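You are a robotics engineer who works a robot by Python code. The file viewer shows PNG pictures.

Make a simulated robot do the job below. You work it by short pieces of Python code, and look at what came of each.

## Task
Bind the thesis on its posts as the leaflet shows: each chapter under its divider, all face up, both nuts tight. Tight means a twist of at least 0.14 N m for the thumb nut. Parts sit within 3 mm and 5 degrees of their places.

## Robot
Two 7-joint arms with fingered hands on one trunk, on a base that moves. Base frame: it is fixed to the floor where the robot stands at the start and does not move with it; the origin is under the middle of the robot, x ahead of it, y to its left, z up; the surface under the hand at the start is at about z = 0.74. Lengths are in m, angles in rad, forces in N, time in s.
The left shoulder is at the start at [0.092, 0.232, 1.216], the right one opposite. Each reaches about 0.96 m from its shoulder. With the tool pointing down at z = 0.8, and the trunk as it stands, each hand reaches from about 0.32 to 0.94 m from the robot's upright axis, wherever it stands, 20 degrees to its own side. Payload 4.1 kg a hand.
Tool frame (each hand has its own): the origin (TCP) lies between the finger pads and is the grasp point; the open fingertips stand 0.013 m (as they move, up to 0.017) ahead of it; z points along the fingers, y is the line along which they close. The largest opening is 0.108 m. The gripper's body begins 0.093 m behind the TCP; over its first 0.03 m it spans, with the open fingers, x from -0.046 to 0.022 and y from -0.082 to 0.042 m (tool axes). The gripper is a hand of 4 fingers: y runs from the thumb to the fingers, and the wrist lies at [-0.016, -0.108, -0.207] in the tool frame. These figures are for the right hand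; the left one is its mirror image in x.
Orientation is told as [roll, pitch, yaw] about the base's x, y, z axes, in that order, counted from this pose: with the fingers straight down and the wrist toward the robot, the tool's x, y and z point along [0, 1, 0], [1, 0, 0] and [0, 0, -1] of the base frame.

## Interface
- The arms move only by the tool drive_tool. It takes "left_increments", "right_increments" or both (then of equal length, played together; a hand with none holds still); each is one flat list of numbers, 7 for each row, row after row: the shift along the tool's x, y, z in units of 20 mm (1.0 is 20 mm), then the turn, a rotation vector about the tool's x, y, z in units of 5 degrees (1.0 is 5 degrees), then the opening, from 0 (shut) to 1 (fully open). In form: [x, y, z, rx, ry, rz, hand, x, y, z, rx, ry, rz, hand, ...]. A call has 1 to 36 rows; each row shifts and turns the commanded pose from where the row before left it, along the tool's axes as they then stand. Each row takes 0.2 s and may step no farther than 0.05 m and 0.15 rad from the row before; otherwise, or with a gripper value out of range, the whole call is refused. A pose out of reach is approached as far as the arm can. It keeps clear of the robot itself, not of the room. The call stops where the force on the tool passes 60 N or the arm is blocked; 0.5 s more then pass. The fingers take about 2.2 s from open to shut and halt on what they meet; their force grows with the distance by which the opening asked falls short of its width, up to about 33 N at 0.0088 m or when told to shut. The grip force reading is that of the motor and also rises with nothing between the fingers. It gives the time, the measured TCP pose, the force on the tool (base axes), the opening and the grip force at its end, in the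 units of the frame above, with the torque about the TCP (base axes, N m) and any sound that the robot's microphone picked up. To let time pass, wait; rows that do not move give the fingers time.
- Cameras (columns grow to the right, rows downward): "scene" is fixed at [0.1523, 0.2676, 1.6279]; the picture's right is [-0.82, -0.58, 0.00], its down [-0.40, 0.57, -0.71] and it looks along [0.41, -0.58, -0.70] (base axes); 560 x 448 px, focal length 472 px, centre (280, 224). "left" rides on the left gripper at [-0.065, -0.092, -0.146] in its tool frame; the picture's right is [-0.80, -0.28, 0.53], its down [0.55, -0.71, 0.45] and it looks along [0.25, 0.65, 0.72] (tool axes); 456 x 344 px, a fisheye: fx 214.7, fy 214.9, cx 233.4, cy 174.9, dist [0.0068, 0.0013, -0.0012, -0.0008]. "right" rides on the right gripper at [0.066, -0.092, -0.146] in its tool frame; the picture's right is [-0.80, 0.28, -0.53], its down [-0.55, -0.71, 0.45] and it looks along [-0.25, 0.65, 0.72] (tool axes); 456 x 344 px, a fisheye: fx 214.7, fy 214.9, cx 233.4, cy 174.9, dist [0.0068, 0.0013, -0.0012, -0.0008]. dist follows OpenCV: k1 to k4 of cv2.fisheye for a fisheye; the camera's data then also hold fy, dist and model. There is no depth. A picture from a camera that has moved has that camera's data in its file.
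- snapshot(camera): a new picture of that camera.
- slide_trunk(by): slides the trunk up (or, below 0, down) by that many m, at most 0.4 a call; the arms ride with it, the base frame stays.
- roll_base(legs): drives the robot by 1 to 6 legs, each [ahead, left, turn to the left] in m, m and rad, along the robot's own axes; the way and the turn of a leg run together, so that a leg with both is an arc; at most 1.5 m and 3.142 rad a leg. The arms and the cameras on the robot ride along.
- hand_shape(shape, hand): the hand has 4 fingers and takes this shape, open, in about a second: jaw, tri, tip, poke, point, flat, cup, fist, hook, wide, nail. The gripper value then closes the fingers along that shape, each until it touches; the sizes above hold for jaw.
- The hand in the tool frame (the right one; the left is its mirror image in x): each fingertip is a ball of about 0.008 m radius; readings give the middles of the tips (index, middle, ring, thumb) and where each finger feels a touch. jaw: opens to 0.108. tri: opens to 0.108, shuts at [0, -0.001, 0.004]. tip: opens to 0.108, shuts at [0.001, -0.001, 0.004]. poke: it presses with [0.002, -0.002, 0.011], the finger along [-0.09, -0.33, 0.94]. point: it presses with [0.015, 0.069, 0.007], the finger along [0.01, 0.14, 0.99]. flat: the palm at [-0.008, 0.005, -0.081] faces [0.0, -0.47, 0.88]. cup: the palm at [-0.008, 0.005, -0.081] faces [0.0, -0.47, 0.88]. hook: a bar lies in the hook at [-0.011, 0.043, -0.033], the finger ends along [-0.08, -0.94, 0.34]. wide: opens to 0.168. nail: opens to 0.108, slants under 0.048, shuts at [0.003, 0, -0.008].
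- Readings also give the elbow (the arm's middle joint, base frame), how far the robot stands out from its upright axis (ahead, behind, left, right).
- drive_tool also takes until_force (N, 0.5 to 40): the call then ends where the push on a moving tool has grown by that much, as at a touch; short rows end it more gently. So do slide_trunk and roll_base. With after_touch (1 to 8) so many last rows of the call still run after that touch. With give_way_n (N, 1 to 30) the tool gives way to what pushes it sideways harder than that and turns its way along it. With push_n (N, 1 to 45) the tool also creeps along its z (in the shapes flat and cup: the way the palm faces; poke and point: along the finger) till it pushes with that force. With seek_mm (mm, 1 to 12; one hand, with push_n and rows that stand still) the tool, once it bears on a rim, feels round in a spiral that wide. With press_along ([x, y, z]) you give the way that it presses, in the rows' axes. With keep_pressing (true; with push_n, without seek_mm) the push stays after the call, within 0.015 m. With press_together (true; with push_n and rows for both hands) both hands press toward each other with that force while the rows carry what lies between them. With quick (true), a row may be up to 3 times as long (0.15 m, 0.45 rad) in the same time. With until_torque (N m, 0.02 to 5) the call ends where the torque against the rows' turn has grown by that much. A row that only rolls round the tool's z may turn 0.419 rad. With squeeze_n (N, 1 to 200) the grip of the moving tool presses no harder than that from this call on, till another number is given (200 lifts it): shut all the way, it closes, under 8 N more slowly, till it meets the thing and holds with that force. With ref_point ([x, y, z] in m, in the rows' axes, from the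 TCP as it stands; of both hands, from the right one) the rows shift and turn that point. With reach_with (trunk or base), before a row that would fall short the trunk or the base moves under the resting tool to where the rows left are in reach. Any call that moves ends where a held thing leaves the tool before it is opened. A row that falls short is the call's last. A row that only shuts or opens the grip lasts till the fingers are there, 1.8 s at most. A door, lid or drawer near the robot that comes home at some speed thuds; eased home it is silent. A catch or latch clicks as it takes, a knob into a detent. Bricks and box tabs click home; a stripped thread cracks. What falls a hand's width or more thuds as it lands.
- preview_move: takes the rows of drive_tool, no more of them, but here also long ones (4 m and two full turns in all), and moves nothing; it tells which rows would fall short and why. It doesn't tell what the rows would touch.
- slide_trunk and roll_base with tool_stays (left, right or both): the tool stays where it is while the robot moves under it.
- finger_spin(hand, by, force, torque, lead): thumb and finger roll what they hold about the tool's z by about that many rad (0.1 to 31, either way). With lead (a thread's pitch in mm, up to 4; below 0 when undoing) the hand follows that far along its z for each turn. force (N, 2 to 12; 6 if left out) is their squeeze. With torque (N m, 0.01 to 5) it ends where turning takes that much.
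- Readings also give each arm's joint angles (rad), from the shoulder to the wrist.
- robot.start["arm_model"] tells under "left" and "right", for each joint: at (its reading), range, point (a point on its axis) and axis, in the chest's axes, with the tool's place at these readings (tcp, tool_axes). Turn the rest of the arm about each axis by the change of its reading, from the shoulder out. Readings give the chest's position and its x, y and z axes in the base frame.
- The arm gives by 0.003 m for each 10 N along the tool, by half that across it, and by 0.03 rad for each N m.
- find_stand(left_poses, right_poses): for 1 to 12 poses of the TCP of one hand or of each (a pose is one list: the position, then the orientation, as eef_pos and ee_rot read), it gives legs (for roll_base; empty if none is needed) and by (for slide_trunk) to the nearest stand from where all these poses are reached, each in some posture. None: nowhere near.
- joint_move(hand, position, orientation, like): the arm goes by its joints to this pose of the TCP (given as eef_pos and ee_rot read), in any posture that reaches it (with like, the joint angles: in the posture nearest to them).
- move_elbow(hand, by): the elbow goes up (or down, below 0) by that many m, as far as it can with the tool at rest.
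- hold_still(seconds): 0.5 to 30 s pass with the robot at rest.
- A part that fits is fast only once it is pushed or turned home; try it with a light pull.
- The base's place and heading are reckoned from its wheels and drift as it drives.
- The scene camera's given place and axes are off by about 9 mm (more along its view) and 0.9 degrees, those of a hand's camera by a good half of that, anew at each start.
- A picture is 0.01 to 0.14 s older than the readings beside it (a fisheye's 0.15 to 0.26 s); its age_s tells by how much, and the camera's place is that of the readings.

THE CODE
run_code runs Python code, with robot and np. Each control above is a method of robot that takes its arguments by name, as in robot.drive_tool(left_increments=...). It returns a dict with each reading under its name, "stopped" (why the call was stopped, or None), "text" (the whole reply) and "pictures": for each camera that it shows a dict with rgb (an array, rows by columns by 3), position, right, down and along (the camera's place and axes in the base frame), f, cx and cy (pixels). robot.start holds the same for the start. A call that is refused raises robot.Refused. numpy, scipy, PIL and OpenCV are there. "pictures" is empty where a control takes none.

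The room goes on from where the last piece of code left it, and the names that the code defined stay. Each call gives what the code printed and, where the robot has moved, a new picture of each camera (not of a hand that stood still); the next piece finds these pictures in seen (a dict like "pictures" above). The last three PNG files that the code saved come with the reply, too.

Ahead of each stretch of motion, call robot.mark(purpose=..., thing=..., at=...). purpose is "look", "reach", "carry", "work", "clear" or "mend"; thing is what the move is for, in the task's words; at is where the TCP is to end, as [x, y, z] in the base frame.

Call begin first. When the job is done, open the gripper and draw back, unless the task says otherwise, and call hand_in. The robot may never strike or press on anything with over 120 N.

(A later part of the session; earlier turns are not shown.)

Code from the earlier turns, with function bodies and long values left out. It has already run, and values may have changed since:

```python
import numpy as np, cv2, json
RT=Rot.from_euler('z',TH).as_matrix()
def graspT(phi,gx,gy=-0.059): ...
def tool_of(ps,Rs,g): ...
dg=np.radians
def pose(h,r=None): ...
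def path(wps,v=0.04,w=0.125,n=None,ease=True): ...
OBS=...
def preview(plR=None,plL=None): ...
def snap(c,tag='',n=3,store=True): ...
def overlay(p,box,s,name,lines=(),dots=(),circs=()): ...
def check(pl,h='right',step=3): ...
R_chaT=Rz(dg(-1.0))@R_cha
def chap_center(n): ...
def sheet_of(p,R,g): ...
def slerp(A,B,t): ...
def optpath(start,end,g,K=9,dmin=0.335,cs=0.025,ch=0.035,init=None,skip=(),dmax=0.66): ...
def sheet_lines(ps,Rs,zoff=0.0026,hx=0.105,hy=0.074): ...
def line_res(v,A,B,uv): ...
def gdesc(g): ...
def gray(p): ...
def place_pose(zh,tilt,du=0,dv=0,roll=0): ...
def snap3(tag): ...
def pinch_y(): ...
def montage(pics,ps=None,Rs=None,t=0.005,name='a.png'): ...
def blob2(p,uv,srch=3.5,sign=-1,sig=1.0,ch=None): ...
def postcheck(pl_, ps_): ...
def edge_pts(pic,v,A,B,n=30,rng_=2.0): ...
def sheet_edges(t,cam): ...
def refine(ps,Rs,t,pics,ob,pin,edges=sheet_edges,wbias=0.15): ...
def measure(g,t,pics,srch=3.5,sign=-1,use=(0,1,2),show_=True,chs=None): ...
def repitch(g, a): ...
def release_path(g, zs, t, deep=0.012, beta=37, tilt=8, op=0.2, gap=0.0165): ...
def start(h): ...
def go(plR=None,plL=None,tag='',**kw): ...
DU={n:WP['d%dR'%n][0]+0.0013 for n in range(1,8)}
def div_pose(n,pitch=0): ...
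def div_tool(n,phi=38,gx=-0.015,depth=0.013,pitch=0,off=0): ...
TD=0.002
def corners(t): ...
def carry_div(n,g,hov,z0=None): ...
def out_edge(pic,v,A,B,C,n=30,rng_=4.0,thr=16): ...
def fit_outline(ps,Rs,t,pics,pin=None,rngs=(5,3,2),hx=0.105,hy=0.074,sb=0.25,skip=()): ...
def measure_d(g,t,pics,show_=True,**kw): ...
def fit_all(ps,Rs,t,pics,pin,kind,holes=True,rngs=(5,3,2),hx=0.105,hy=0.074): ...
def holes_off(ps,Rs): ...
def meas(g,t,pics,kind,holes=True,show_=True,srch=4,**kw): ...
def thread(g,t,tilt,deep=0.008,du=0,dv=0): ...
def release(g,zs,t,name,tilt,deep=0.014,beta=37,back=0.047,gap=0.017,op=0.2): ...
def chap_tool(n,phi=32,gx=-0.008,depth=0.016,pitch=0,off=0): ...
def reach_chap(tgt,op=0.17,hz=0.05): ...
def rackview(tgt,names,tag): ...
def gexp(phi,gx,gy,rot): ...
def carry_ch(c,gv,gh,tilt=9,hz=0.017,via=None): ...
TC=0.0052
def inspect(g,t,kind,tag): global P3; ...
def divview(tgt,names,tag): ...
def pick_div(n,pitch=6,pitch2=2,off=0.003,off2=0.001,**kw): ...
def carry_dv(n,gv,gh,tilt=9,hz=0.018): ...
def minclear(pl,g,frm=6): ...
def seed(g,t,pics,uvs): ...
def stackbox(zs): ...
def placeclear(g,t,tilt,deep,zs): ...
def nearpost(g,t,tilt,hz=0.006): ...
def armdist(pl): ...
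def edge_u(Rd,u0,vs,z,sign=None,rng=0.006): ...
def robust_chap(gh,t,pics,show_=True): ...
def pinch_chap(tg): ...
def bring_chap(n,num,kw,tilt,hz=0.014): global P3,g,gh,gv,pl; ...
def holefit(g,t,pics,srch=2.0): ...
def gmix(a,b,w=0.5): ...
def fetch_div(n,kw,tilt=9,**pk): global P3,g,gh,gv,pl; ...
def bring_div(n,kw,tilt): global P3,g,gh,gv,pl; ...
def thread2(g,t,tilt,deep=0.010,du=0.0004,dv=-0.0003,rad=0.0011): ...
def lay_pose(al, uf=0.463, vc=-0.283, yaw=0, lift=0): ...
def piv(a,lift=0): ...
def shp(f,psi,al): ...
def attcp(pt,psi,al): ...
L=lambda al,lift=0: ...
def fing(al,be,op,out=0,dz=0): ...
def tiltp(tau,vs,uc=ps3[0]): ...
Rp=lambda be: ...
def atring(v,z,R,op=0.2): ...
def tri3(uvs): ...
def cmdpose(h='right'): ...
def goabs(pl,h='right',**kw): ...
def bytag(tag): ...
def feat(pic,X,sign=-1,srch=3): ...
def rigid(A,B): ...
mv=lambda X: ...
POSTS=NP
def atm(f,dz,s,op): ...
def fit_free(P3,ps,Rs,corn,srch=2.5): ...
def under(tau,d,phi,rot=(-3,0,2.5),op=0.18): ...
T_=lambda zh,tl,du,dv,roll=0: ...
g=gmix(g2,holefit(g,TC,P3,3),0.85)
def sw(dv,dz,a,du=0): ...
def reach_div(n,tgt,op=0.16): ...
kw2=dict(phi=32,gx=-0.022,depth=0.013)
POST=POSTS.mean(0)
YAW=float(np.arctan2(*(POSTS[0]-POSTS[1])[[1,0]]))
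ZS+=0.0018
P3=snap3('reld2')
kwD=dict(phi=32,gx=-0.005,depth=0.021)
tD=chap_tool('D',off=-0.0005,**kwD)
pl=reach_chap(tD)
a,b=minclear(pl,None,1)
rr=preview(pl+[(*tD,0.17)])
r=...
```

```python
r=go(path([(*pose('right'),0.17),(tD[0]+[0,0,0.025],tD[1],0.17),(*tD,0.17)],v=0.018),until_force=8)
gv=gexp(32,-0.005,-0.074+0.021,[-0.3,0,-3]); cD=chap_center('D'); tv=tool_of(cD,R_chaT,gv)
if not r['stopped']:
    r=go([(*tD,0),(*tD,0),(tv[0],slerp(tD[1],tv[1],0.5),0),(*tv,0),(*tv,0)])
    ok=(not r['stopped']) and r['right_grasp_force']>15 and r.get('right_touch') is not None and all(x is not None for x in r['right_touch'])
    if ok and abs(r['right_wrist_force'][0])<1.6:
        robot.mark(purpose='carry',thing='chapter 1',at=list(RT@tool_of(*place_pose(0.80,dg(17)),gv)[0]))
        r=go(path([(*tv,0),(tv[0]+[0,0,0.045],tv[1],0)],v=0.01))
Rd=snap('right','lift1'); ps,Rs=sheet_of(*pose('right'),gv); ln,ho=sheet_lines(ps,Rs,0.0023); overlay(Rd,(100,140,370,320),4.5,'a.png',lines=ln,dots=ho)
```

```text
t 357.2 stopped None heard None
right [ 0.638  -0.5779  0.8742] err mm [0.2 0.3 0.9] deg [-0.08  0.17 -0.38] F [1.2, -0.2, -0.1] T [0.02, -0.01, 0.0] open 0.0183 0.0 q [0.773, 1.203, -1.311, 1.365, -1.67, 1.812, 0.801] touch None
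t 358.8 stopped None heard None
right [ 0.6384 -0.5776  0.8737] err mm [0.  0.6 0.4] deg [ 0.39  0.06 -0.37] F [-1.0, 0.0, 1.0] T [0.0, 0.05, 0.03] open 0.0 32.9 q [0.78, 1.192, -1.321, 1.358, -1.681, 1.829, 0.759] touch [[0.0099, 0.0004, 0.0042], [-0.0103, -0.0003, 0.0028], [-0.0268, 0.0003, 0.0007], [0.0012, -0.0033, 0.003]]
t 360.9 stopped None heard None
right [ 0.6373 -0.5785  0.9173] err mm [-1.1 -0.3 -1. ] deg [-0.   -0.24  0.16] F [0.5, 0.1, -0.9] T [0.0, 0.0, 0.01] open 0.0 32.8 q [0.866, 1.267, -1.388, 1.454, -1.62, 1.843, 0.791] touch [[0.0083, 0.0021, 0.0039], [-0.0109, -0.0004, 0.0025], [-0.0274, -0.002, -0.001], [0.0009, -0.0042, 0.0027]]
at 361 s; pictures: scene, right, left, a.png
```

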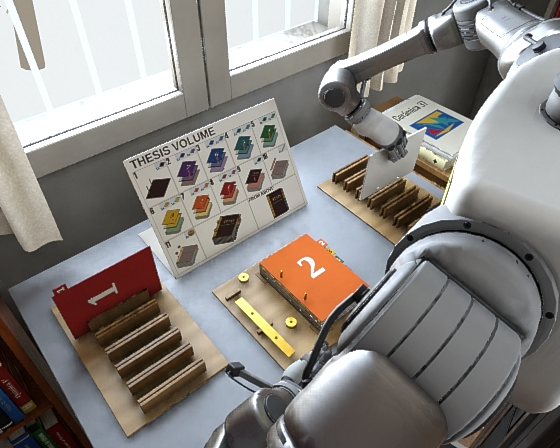

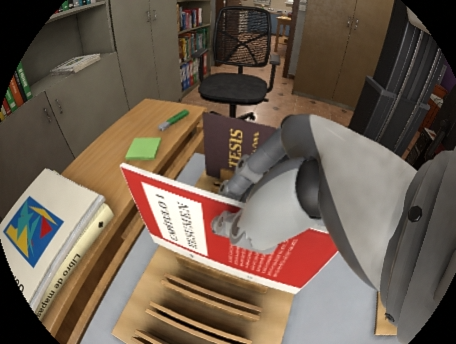

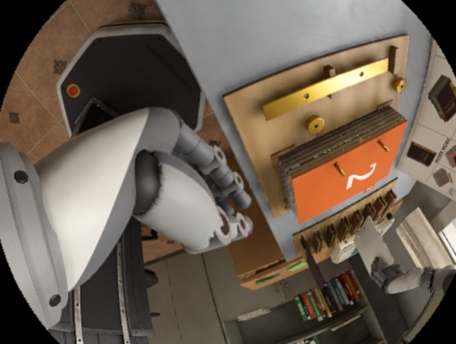

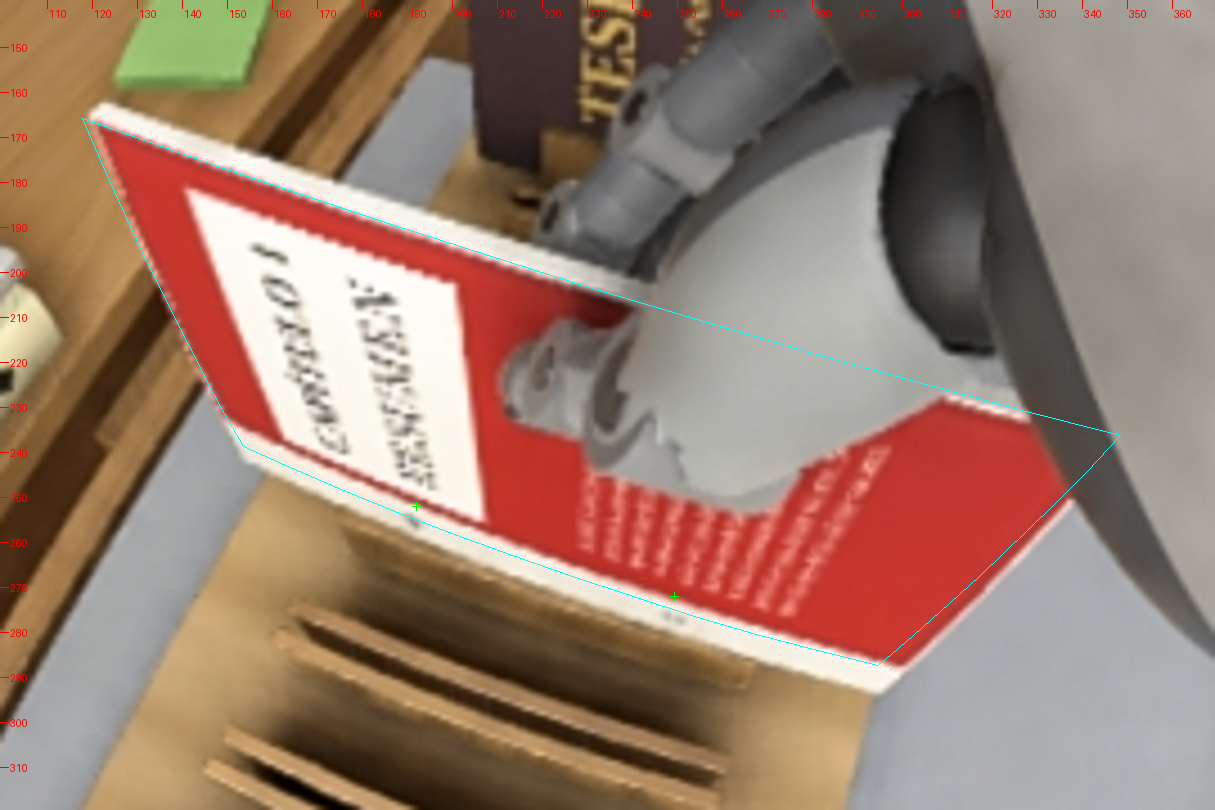

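```python
OBS.pop('ch1')
gh=gexp(32.5,-0.004,-0.074+0.0215,[0.3,0,-5.5]); gh=(gh[0]+[0,0,0.001],gh[1])
for tl in (15,16,17,18): print(tl,placeclear(gh,TC,tl,0.009,ZS)[0])
def carry_from(gh,tilt,hz,top,v=0.03,w=0.095):
    p,R=pose('right')
    hov=tool_of(*place_pose(POST[2]+0.04,dg(tilt+8),du=0.012,dv=-0.012),gh); hov2=tool_of(*place_pose(POST[2]+hz,dg(tilt)),gh)
    mid=optpath(top,hov,gh,K=8,dmin=0.29,cs=0.035,init=lambda ts:np.array([top[0]*(1-t)+hov[0]*t+np.sin(np.pi*t)*np.array([0.03,0.03,0.04]) for t in ts]))
    return path([(p,R,0),(*top,0)]+[(*m,0) for m in mid]+[(*hov,0),(*hov2,0)],v=v,w=w)
p,R=pose('right'); pl=carry_from(gh,16.5,0.013,(p+[0,0.012,0.04],R)); a,b=minclear(pl,gh,2); rr=preview(pl)
if 'every row' in rr['text'] and a>0.012 and b>0.012:
    r=go(pl); P3=snap3('hovc1')
    if not r['stopped']: g=robust_chap(gh,TC,P3)
```

```text
15 [(0.0024, 'pipR'), (0.0063, 'pipM')]
16 [(0.0047, 'pipR'), (0.0085, 'pipM')]
17 [(0.0071, 'pipR'), (0.0107, 'pipM')]
18 [(0.0094, 'pipR'), (0.0129, 'pipM')]
rows 25 arm (0.025, 'pipR', 'stack') sheet (0.02, 'lhand') end q [-0.2   1.01 -0.61  2.29 -2.85  0.78  0.14] ikerr 0.0
every row is in reach
right fingertips at the last pose, as now bent (base frame): [[0.465, -0.392, 0.856], [0.451, -0.379, 0.853], [0.438, -0.37, 0.85], [0.459, -0.383, 0.869]]
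t 366.4 stopped None heard None
right [ 0.5388 -0.2617  0.8594] err mm [-0.3 -1.9 -0.9] deg [-0.11  0.05  0.04] F [-0.1, 0.2, -1.1] T [-0.04, 0.06, 0.03] open 0.0 32.9 q [-0.204, 1.011, -0.606, 2.297, -2.857, 0.784, 0.134] touch [[0.0087, 0.0015, 0.0039], [-0.0082, 0.0006, 0.0043], [-0.0275, -0.0006, 0.0004], [0.001, -0.0037, 0.0027]]
seed 0.036 1.0 [24.5, 12.8, 55.0, 56.3, 37.5, 37.9]
holes only [[4.8, -0.2, 12.1], [4.7, 0.4, 10.9]] maxres 1.1
r0:29/0.2 r1:20/-0.7 r2:27/-0.4 r3:16/0.4 s0:30/-0.3 s1:30/-0.8 s2:28/0.9 l0:30/0.3 l1:17/-0.0 | holes r[0.1, 0.1] r[-0.0, -0.1] s[-0.4, -0.1] s[-0.5, -0.1] l[-0.1, 0.2] l[-0.1, -0.0] | dR [ 0.3  0.2  0.6 18.6 -2.2  0.1]
HOLES-POSTS mm [[2.3, 3.3, 14.7], [2.3, 4.4, 13.4]] tilt 16.9 tcp in sheet mm [ -4.4 -57.5  -3.3] phi 31.4 tool-vs-sheet rot(xyz tool) [ 0.2  0.  -4.7]
at 366 s; pictures: scene, right, left, a.png
```

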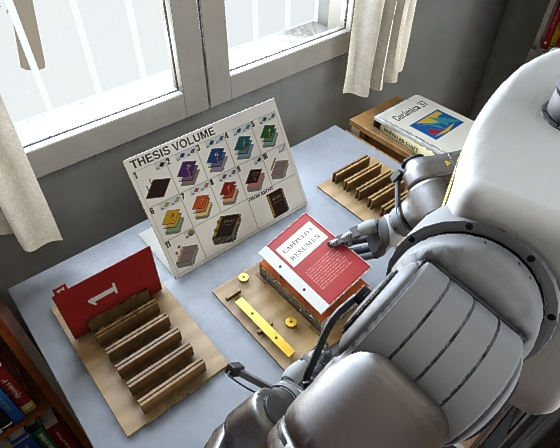

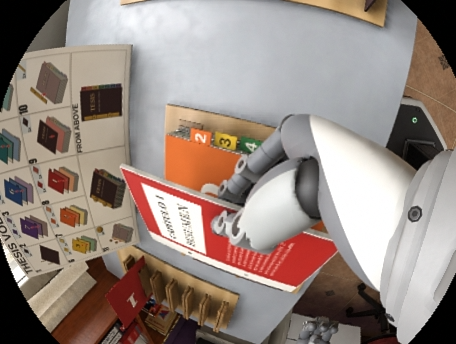

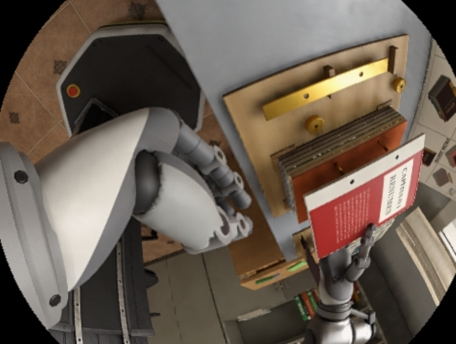

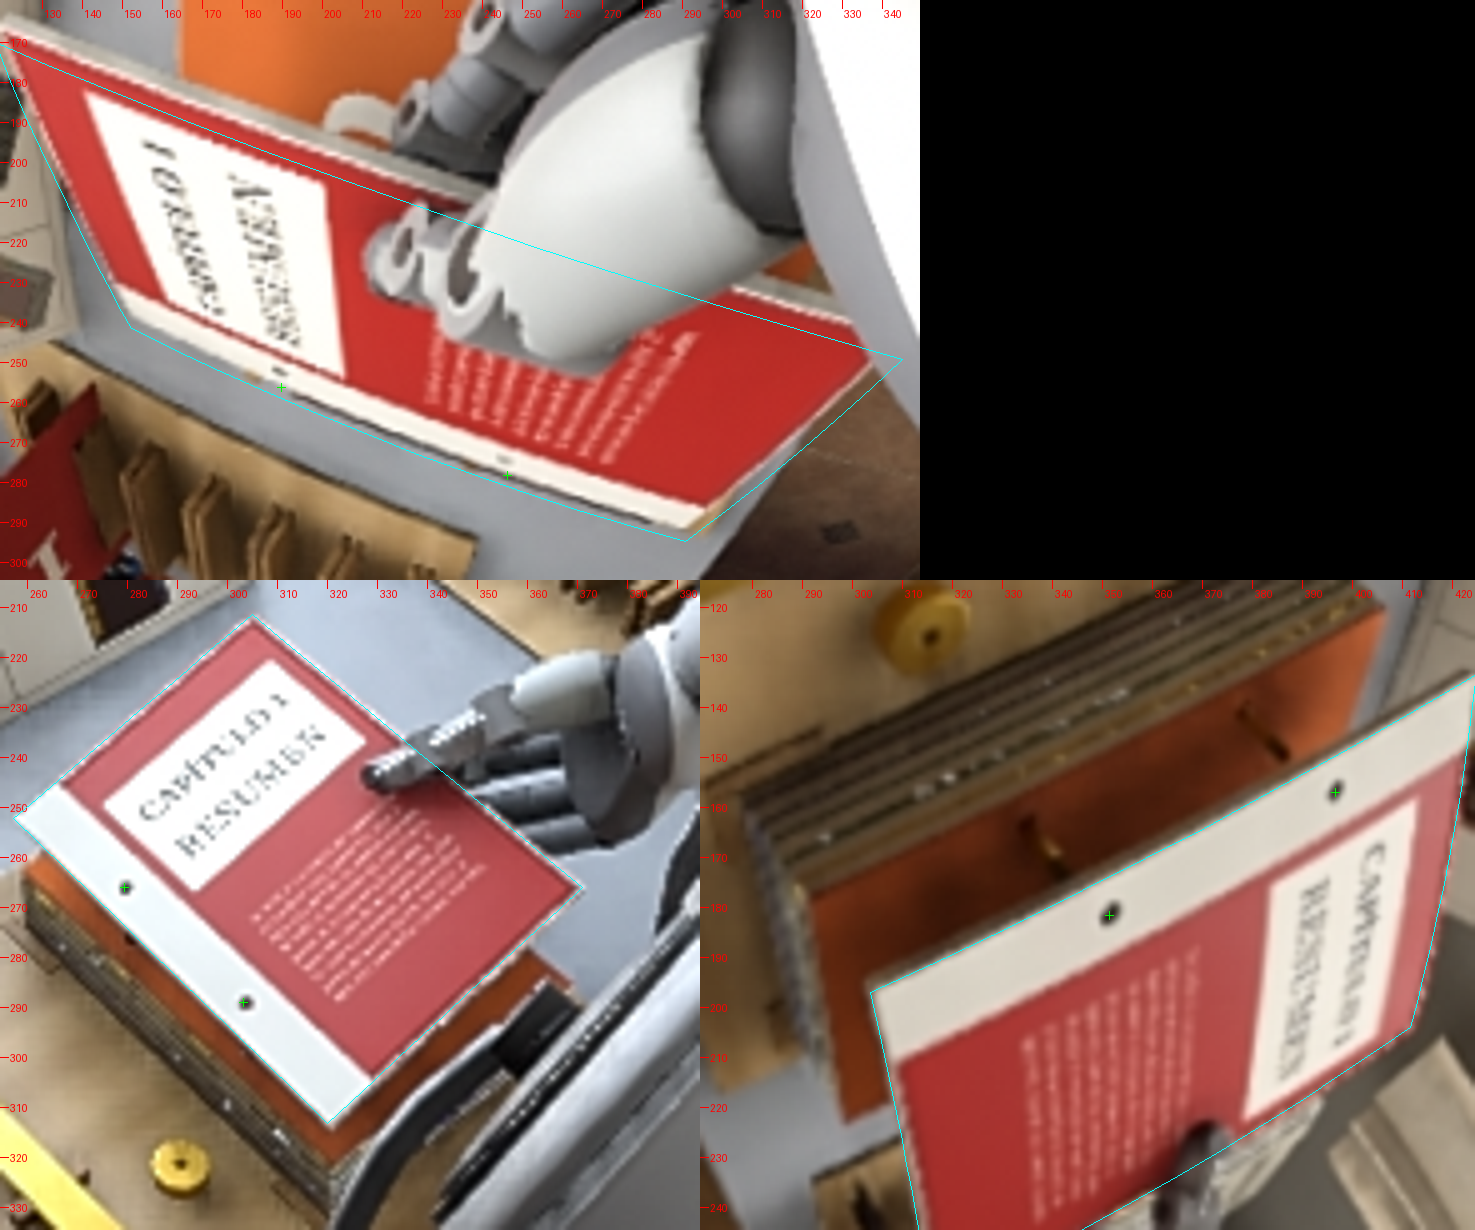

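```python
g=gmix(g,holefit(gh,TC,P3,4.5),0.8); print(holes_off(*sheet_of(*pose('right'),g)),gdesc(g))
r=nearpost(g,TC,16.5,hz=0.004); P3=snap3('nearc1'); g2=meas(g,TC,P3,'chap',srch=2.5,rngs=(2.5,2,1.6))
```

```text
[[2.6, 0.9, 13.1], [2.6, 3.9, 13.5]] tcp in sheet mm [ -2.8 -56.4  -2.5] phi 30.5 tool-vs-sheet rot(xyz tool) [ 1.1  0.1 -6. ]
t 367.5 stopped None heard None
right [ 0.5398 -0.2655  0.852 ] err mm [-0.5 -1.   0.4] deg [-0.02 -0.09  0.02] F [-0.6, -0.1, -1.3] T [-0.04, 0.04, 0.0] open 0.0 33.1 q [-0.241, 1.002, -0.565, 2.25, -2.787, 0.71, 0.023] touch [[0.0089, 0.0015, 0.0043], [-0.0083, 0.0002, 0.0036], [-0.0268, -0.0013, 0.0003], [0.0013, -0.0039, 0.002]]
holes only [[1.8, -0.5, 7.2], [1.7, -2.1, 5.2]] maxres 0.4
r0:30/0.2 r1:29/-0.9 r2:28/0.3 r3:16/-0.6 s0:30/-0.2 s1:30/-0.7 s2:30/1.0 l0:30/0.2 l1:16/0.3 | holes r[-0.1, -0.0] r[0.3, 0.2] s[-0.1, -0.2] s[-0.4, -0.1] l[-0.1, 0.0] l[-0.2, -0.0] | dR [ 0.5  0.1 -1.7  1.8 -1.4 -0.9]
HOLES-POSTS mm [[1.1, 0.2, 7.7], [1.1, -1.0, 5.7]] tilt 16.5 tcp in sheet mm [ -5.3 -57.   -2.4] phi 30.9 tool-vs-sheet rot(xyz tool) [ 0.4  0.  -4.7]
at 368 s; pictures: scene, right, a.png
```

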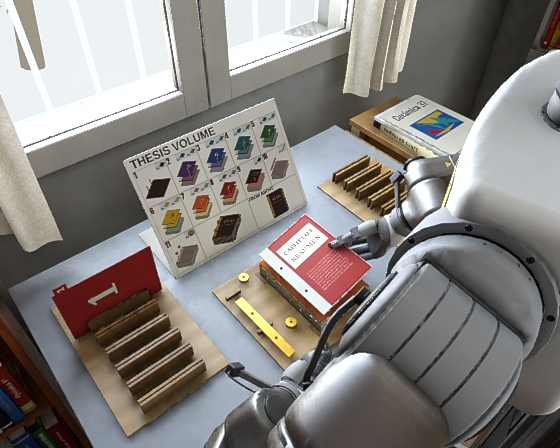

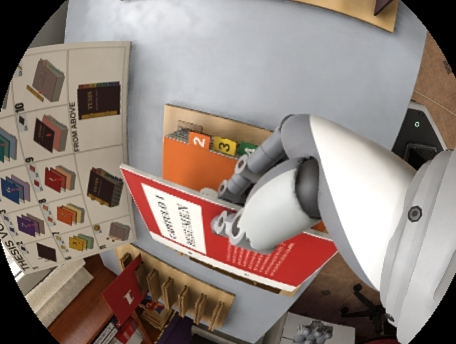

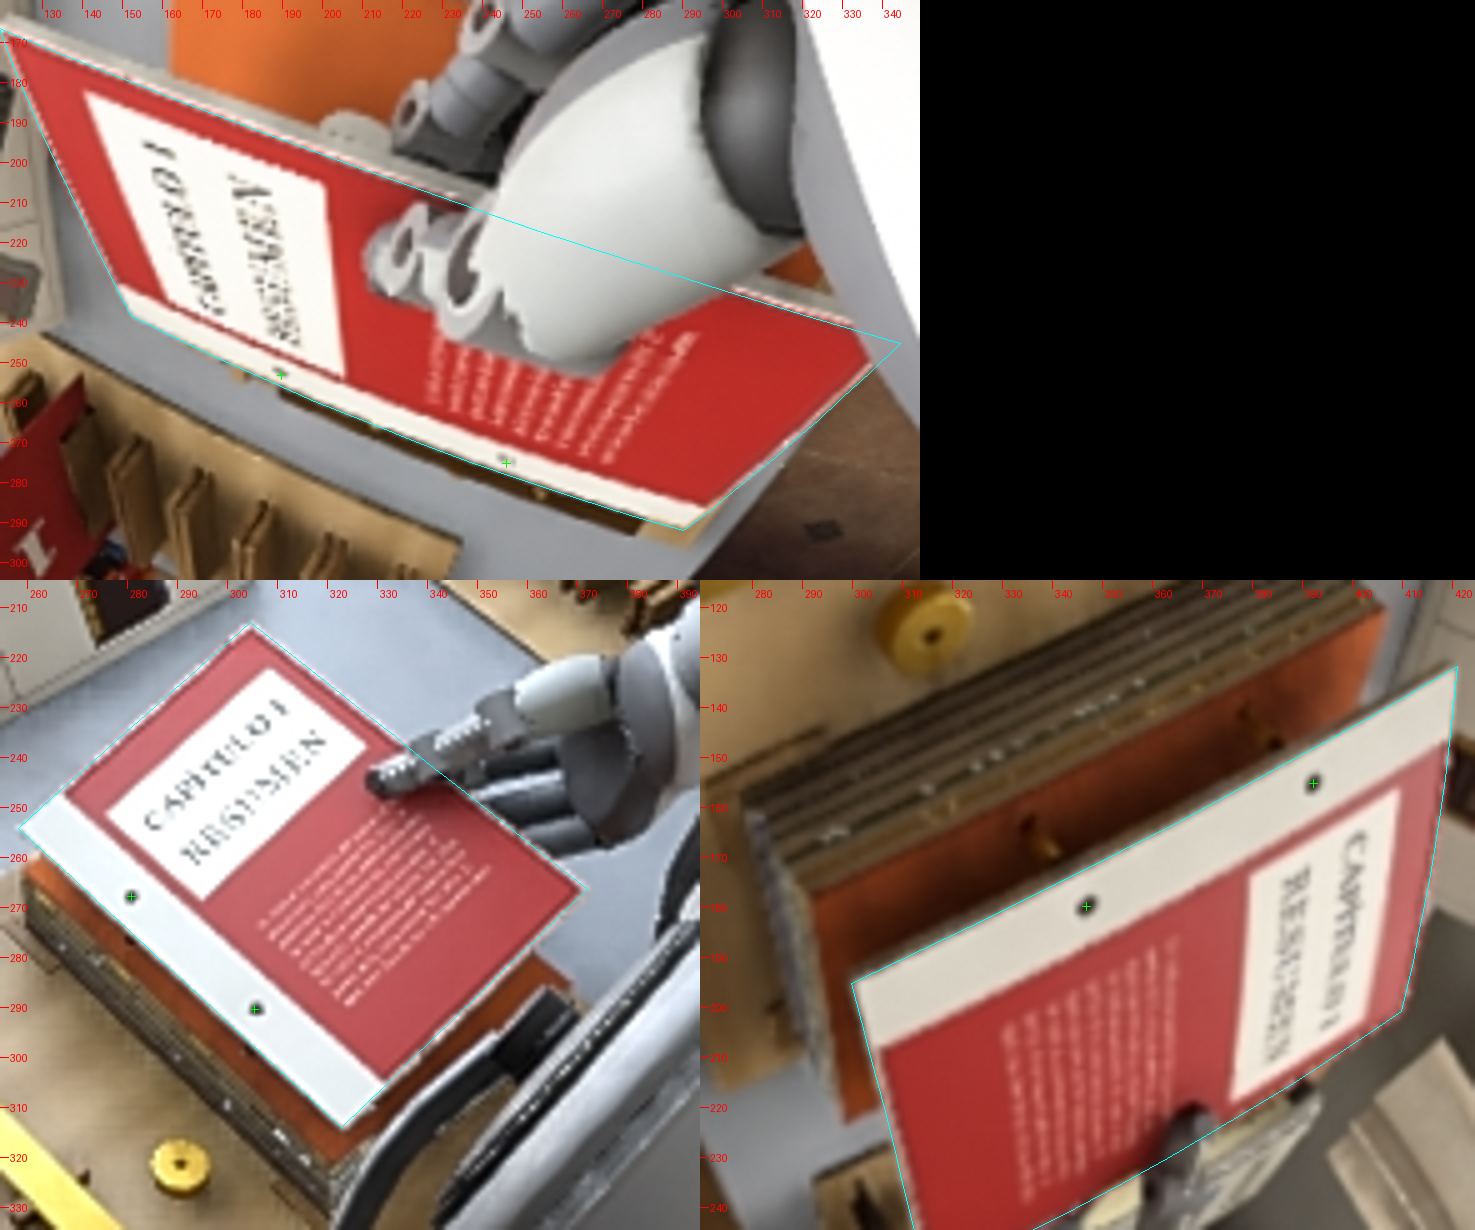

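```python
g=gmix(g2,holefit(g2,TC,P3,2),0.5); print(holes_off(*sheet_of(*pose('right'),g)),placeclear(g,TC,17,0.010,ZS)[0])
r=thread2(g,TC,17,deep=0.010,du=0.0007,dv=-0.0008); g3=meas(g,TC,snap3('thr1'),'chap',holes=False,rngs=(6,3,1.6))
```

```text
[[1.6, -0.2, 7.4], [1.5, -1.6, 5.4]] [(0.0051, 'pipR'), (0.0111, 'pipM')]
t 369.6 stopped None heard None
right [ 0.5374 -0.2646  0.8389] err mm [-0.2  0.6  0. ] deg [-0.22 -0.12  0.03] F [1.3, -0.2, -0.4] T [-0.03, 0.0, 0.0] open 0.0 33.2 q [-0.316, 0.902, -0.476, 2.203, -2.716, 0.724, -0.136] touch [[0.0088, 0.0018, 0.0041], [-0.009, 0.0001, 0.004], [-0.0272, -0.0009, -0.0016], [0.0004, -0.0044, 0.0028]]
r0:30/-0.2 r1:30/-0.6 r2:28/-0.7 r3:16/-1.1 s0:30/-0.2 s1:30/-0.2 s2:30/0.9 l0:30/0.0 l1:22/0.1 | holes  | dR [ 0.1  0.1 -0.6  0.8 -0.2 -1.5]
HOLES-POSTS mm [[-0.2, -0.1, -5.9], [-0.3, 0.0, -6.4]] tilt 15.4 tcp in sheet mm [ -5.1 -56.5  -0.3] phi 30.9 tool-vs-sheet rot(xyz tool) [-1.1 -0.1 -5.3]
at 370 s; pictures: scene, right, a.png
```

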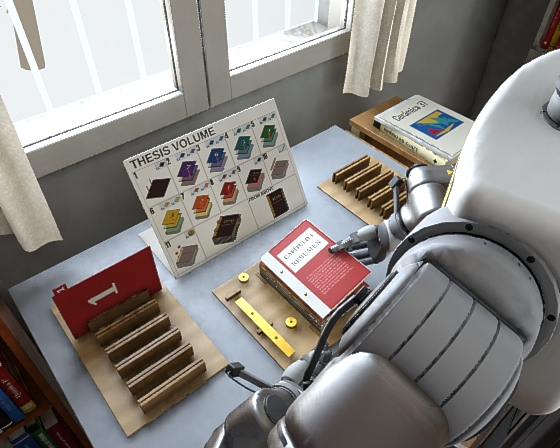

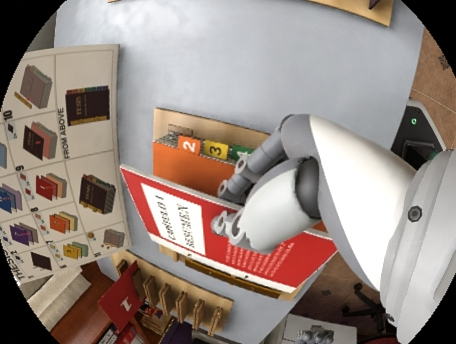

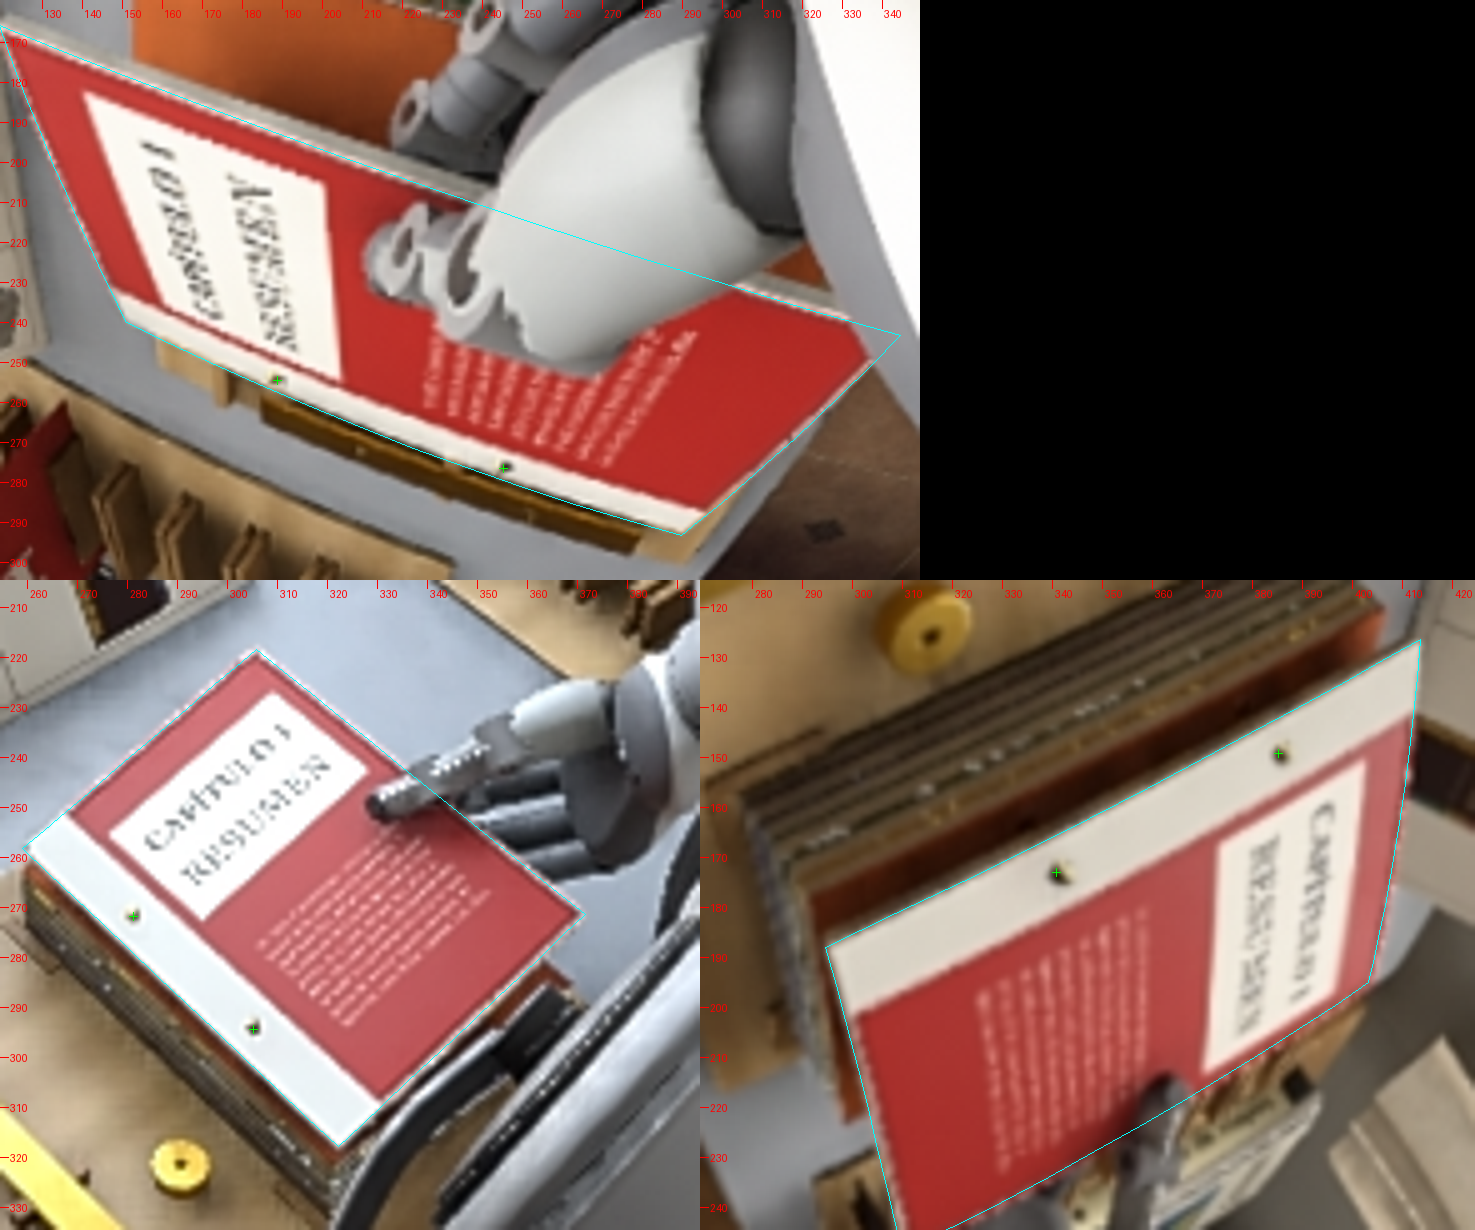

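```python
import inspect as _insp
print(pose())
release(g,ZS,TC,'chapter 1',17,deep=0.008,back=0.046,gap=0.022); ZS+=0.0046; OBS['stack']=stackbox(ZS)
print(pose())
```

```text
Traceback (most recent call last):
  File "code157", line 2, in <module>
    print(pose())
          ~~~~^^
TypeError: pose() missing 1 required positional argument: 'h'
at 370 s; pictures: none, as the robot has not moved
```

```python
import inspect as _insp
r=release(g,ZS,TC,'chapter 1',17,deep=0.008,back=0.046,gap=0.022); ZS+=0.0046; OBS['stack']=stackbox(ZS)
print(pose('right'))
```

```text
t 371.9 stopped None heard None
right [ 0.5427 -0.2592  0.8296] err mm [-1.2  1.6  0.4] deg [ 0.14 -0.21  0.19] F [0.7, -0.7, 0.2] T [0.0, -0.05, 0.03] open 0.0214 0.0 q [-0.061, 0.831, -0.496, 2.19, -2.464, 1.351, -0.031] touch [None, None, [-0.0287, 0.0129, -0.0032], None]
t 373.5 stopped None heard None
right [ 0.5444 -0.3108  0.8502] err mm [ 0.5 -1.   1. ] deg [-0.12  0.36  0.07] F [0.3, 0.0, 0.1] T [-0.01, 0.02, -0.01] open 0.0211 0.1 q [-0.141, 0.972, -0.396, 2.224, -2.335, 1.281, -0.079] touch None
(array([ 0.5444, -0.3108,  0.8502]), array([[ 0.8561, -0.316 ,  0.409 ],
       [-0.5168, -0.5169,  0.6824],
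       [-0.0042, -0.7956, -0.6058]]))
at 374 s; pictures: scene, right, left
```

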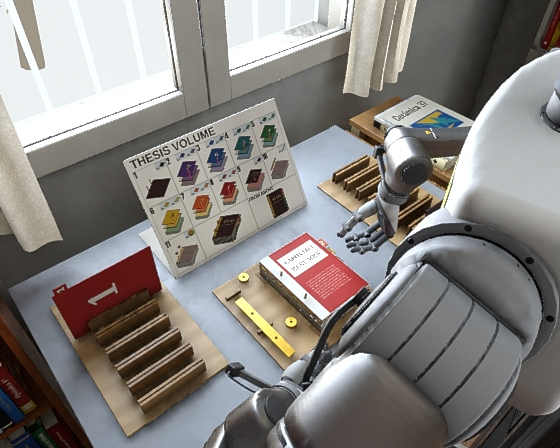

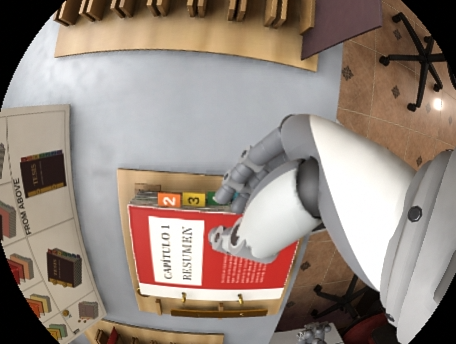

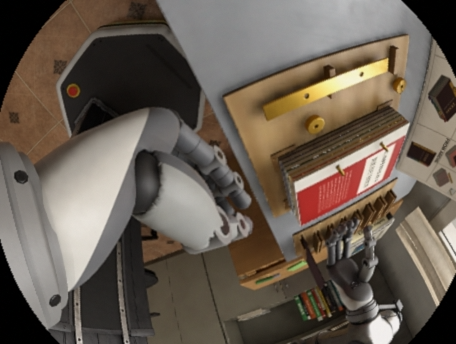

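```python
kw=dict(phi=32,gx=-0.022,depth=0.013); t=div_tool(1,pitch=3,off=0.001,**kw); pl=reach_div(1,t)
print(len(pl),t, ZS, DU)
print(check(pl))
ge=graspT(dg(32),-0.022,-0.074+0.013)
for tl in (12,14,16,18,20): print(tl,placeclear(ge,TD,tl,0.008,ZS))
print(OBS)
```

```text
20 (array([0.7649, 0.1422, 0.8812]), array([[-0.0174,  0.9986,  0.0509],
       [ 0.8483, -0.0122,  0.5293],
       [ 0.5292,  0.0523, -0.8469]])) 0.7954000000000001 {1: 0.7662, 2: 0.581, 3: 0.6735, 4: 0.8105, 5: 0.535, 6: np.float64(0.6261975253035289), 7: np.float64(0.7187514833903491)}
0 [ 0.5512 -0.3052  0.8638] [-0.09  0.99 -0.41  2.24 -2.32  1.31 -0.08] 0.0 [(0.066, 'pipR', 'stack'), (0.072, 'pipM', 'stack')]
3 [ 0.5781 -0.2587  0.9129] [ 0.16  0.99 -0.54  2.32 -2.4   1.45 -0.16] 0.0 [(0.095, 'pipR', 'stack'), (0.097, 'pipM', 'stack')]
6 [ 0.5931 -0.1999  0.9347] [ 0.39  0.92 -0.73  2.35 -2.54  1.55 -0.31] 0.0 [(0.096, 'wrist', 'torso'), (0.115, 'pipR', 'stack')]
9 [ 0.6274 -0.1322  0.9521] [ 0.64  0.82 -0.9   2.25 -2.62  1.57 -0.51] 0.0 [(0.129, 'pipR', 'posts'), (0.131, 'wrist', 'torso')]
12 [ 0.6804 -0.061   0.966 ] [ 0.87  0.74 -1.04  2.07 -2.66  1.43 -0.76] 0.0 [(0.147, 'pipI', 'leaf'), (0.147, 'pipM', 'leaf')]
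15 [0.7351 0.0344 0.9716] [ 1.07  0.59 -1.17  1.76 -2.67  1.22 -1.03] 0.0 [(0.087, 'pipI', 'drack'), (0.09, 'pipM', 'drack')]
18 [0.7649 0.1361 0.9413] [ 1.19  0.35 -1.28  1.38 -2.7   1.   -1.18] 0.0 [(0.035, 'pipR', 'drack'), (0.046, 'pipM', 'drack')]
19 [0.7649 0.1422 0.9262] [ 1.18  0.33 -1.3   1.33 -2.71  0.97 -1.17] 0.0 [(0.02, 'pipR', 'drack'), (0.031, 'pipM', 'drack')]
None
12 ([(-0.0043, 'pipR'), (0.0059, 'pipM')], [(-0.004, 'pipR', 'stack'), (0.006, 'pipM', 'stack')], array([-0.41,  0.87, -0.42,  2.12, -2.5 ,  0.58, -0.3 ]))
14 ([(-0.0004, 'pipR'), (0.0075, 'pipM')], [(-0.0, 'pipR', 'stack'), (0.008, 'pipM', 'stack')], array([-0.41,  0.86, -0.41,  2.16, -2.55,  0.64, -0.26]))
16 ([(0.0041, 'pipR'), (0.0103, 'pipM')], [(0.004, 'pipR', 'stack'), (0.01, 'pipM', 'stack')], array([-0.4 ,  0.86, -0.4 ,  2.2 , -2.59,  0.71, -0.23]))
18 ([(0.0088, 'pipR'), (0.0138, 'pipM')], [(0.009, 'pipR', 'stack'), (0.014, 'pipM', 'stack')], array([-0.39,  0.86, -0.4 ,  2.23, -2.63,  0.78, -0.2 ]))
20 ([(0.0135, 'pipR'), (0.0178, 'pipM')], [(0.014, 'pipR', 'stack'), (0.018, 'pipM', 'stack')], array([-0.37,  0.85, -0.4 ,  2.26, -2.67,  0.85, -0.17]))
{'drack': (array([0.671, 0.164, 0.83 ]), array([0.14 , 0.105, 0.081]), array([[1., 0., 0.],
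       [0., 1., 0.],
       [0., 0., 1.]])), 'leaf': (array([ 0.839, -0.191,  0.879]), array([0.004, 0.209, 0.151]), array([[ 0.8704,  0.    ,  0.4924],
       [ 0.    ,  1.    ,  0.    ],
       [-0.4924,  0.    ,  0.8704]])), 'table': (array([ 0.69, -0.2 ,  0.7 ]), array([0.305, 0.53 , 0.043]), array([[1., 0., 0.],
       [0., 1., 0.],
       [0., 0., 1.]])), 'board': (array([ 0.544, -0.167,  0.743]), array([0.139, 0.143, 0.008]), array([[1., 0., 0.],
       [0., 1., 0.],
       [0., 0., 1.]])), 'wall': (array([ 1.1, -0.2,  1. ]), array([0.1, 1. , 1. ]), array([[1., 0., 0.],
       [0., 1., 0.],
       [0., 0., 1.]])), 'posts': (array([ 0.5432, -0.1496,  0.783 ]), array([0.043, 0.003, 0.031]), array([[1., 0., 0.],
       [0., 1., 0.],
       [0., 0., 1.]])), 'torso': (array([ 0.15, -0.16,  1.15]), array([0.16, 0.17, 0.45]), array([[ 0.9677, -0.2521,  0.    ],
       [ 0.2521,  0.9677,  0.    ],
       [ 0.    ,  0.    ,  1.    ]])), 'lhand': (array([0.345, 0.02 , 0.89 ]), array([0.075, 0.15 , 0.09 ]), array([[1., 0., 0.],
       [0., 1., 0.],
       [0., 0., 1.]])), 'rackbase': (array([ 0.616, -0.579,  0.762]), array([0.185, 0.11 , 0.022]), array([[1., 0., 0.],
       [0., 1., 0.],
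       [0., 0., 1.]])), 'cover': (array([ 0.4533, -0.5804,  0.8205]), array([0.105, 0.074, 0.003]), array([[-0.0175,  0.    ,  0.9998],
       [-0.9998,  0.    , -0.0175],
       [ 0.    , -1.    ,  0.    ]])), 'stack': (array([ 0.5433, -0.2123,  0.7702]), array([0.105 , 0.074 , 0.0252]), array([[1., 0., 0.],
       [0., 1., 0.],
       [0., 0., 1.]]))}
at 374 s; pictures: none, as the robot has not moved
```

```python
robot.mark(purpose='reach',thing='divider 1',at=list(RT@t[0]))
r=go(pl)
Rd=divview(t,[1],'dv1')
```

```text
t 378.6 stopped None heard None
right [0.7667 0.1402 0.9264] err mm [ 1.8 -2.   0.2] deg [ 0.08 -0.15 -0.07] F [-0.3, 0.6, 0.4] T [-0.01, 0.02, 0.01] open 0.0172 0.0 q [1.045, 0.309, -1.101, 1.37, -2.806, 1.038, -1.333] touch None
at 379 s; pictures: scene, right, left, b.png
```

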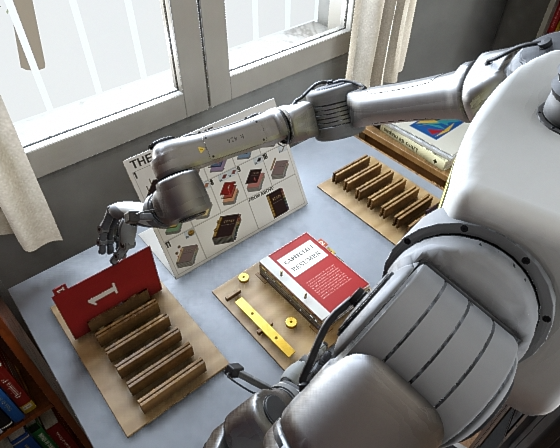

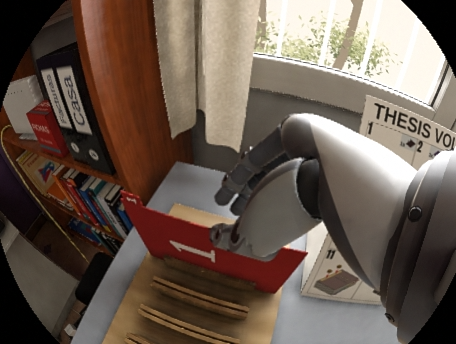

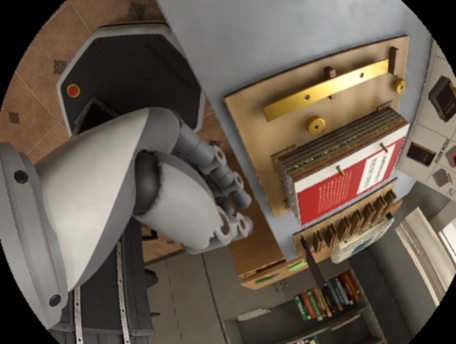

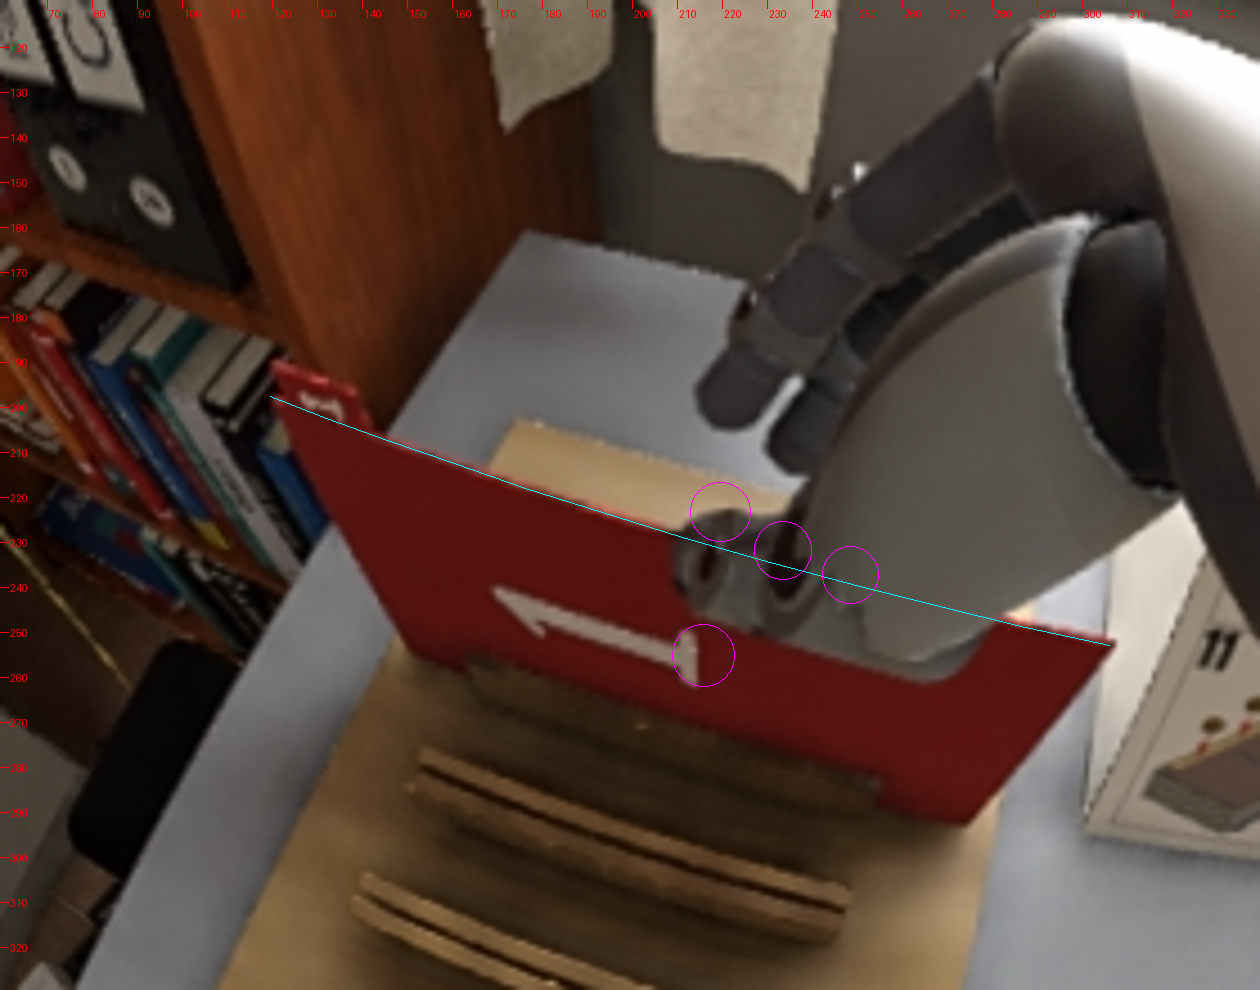

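```python
fetch_div(1,kw,tilt=17,pitch=3,pitch2=2,off=0.001,off2=0.0005)
```

```text
t 380.9 stopped None heard None
right [0.7655 0.1431 0.8806] err mm [ 0.6  0.9 -0.6] deg [ 0.08 -0.15 -0.07] F [-0.6, 0.5, 0.5] T [-0.02, 0.0, 0.0] open 0.0172 0.1 q [0.993, 0.264, -1.119, 1.283, -2.873, 0.962, -1.323] touch None
t 382.2 stopped None heard None
right [0.7659 0.1434 0.8805] err mm [ 0.4  1.2 -0.7] deg [-0.14  0.17 -0.08] F [0.0, -1.2, 0.6] T [-0.08, -0.03, 0.06] open 0.0 32.9 q [1.0, 0.265, -1.117, 1.272, -2.84, 0.96, -1.339] touch [[0.009, -0.001, 0.0045], [-0.0088, 0.0006, 0.0042], [-0.0279, -0.001, 0.0013], [0.001, -0.0021, 0.0031]]
[[0.009, 0.0037, 0.0038], [-0.0088, 0.0045, 0.0039], [-0.0279, 0.0052, 0.0017], [0.001, -0.0073, 0.0031]]
rows 27 arm (0.028, 'pipR', 'stack') sheet (0.018, 'drack') end q [-0.36  0.9  -0.45  2.35 -2.85  0.88 -0.06] ikerr 0.0
every row is in reach
right fingertips at the last pose, as now bent (base frame): [[0.444, -0.394, 0.863], [0.432, -0.383, 0.856], [0.417, -0.371, 0.851], [0.438, -0.385, 0.871]]
t 388.1 stopped None heard None
right [ 0.5198 -0.2679  0.8655] err mm [-0.3 -1.7  0.2] deg [-0.29  0.12  0.37] F [1.3, 0.6, -0.2] T [-0.01, 0.02, 0.01] open 0.0 33.1 q [-0.45, 0.78, -0.332, 2.337, -2.775, 0.899, -0.264] touch [[0.0099, 0.0006, 0.0045], [-0.0095, -0.002, 0.0041], [-0.0273, -0.0021, -0.0014], [0.0009, -0.0032, 0.0032]]
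rs:30/0.1 rb:30/0.2 rf:15/0.2 rt:30/-0.1 ss:29/-0.5 sb:30/0.5 sf:29/-0.3 st:30/-0.7 ls:30/-0.9 lb:30/-0.0 lt:30/-0.0 | holes  | dR [ 0.4  0.1  0.4 -0.4  3.7 -0.6]
HOLES-POSTS mm [[-3.6, -1.1, 13.4], [-3.7, -3.4, 11.1]] tilt 19.0 tcp in sheet mm [-21.9 -59.6   0.4] phi 34.0 tool-vs-sheet rot(xyz tool) [-2.1 -0.1 -5.7]
rs:30/-0.1 rb:30/0.3 rf:15/0.2 rt:30/-0.5 ss:30/-0.2 sb:30/0.5 sf:26/-0.4 st:30/-0.7 ls:30/-0.3 lb:30/-0.0 lt:30/-0.2 | holes r[1.0, -0.1] r[0.1, -0.3] s[0.6, 0.2] s[-0.2, -0.3] l[-0.3, -0.6] | dR [ 0.3  0.2  0.2 -0.5  2.   0.1]
HOLES-POSTS mm [[-3.8, -1.3, 14.1], [-3.8, -3.6, 11.9]] tilt 18.9 tcp in sheet mm [-21.7 -59.1   0.1] phi 34.0 tool-vs-sheet rot(xyz tool) [-2.2 -0.1 -5.7]
([(0.0007, 'pipR'), (0.0099, 'pipM')], [(0.001, 'pipR', 'stack'), (0.01, 'pipM', 'stack')], array([-0.46,  0.73, -0.33,  2.23, -2.74,  0.83, -0.31]))
at 388 s; pictures: scene, right, left, a.png
```

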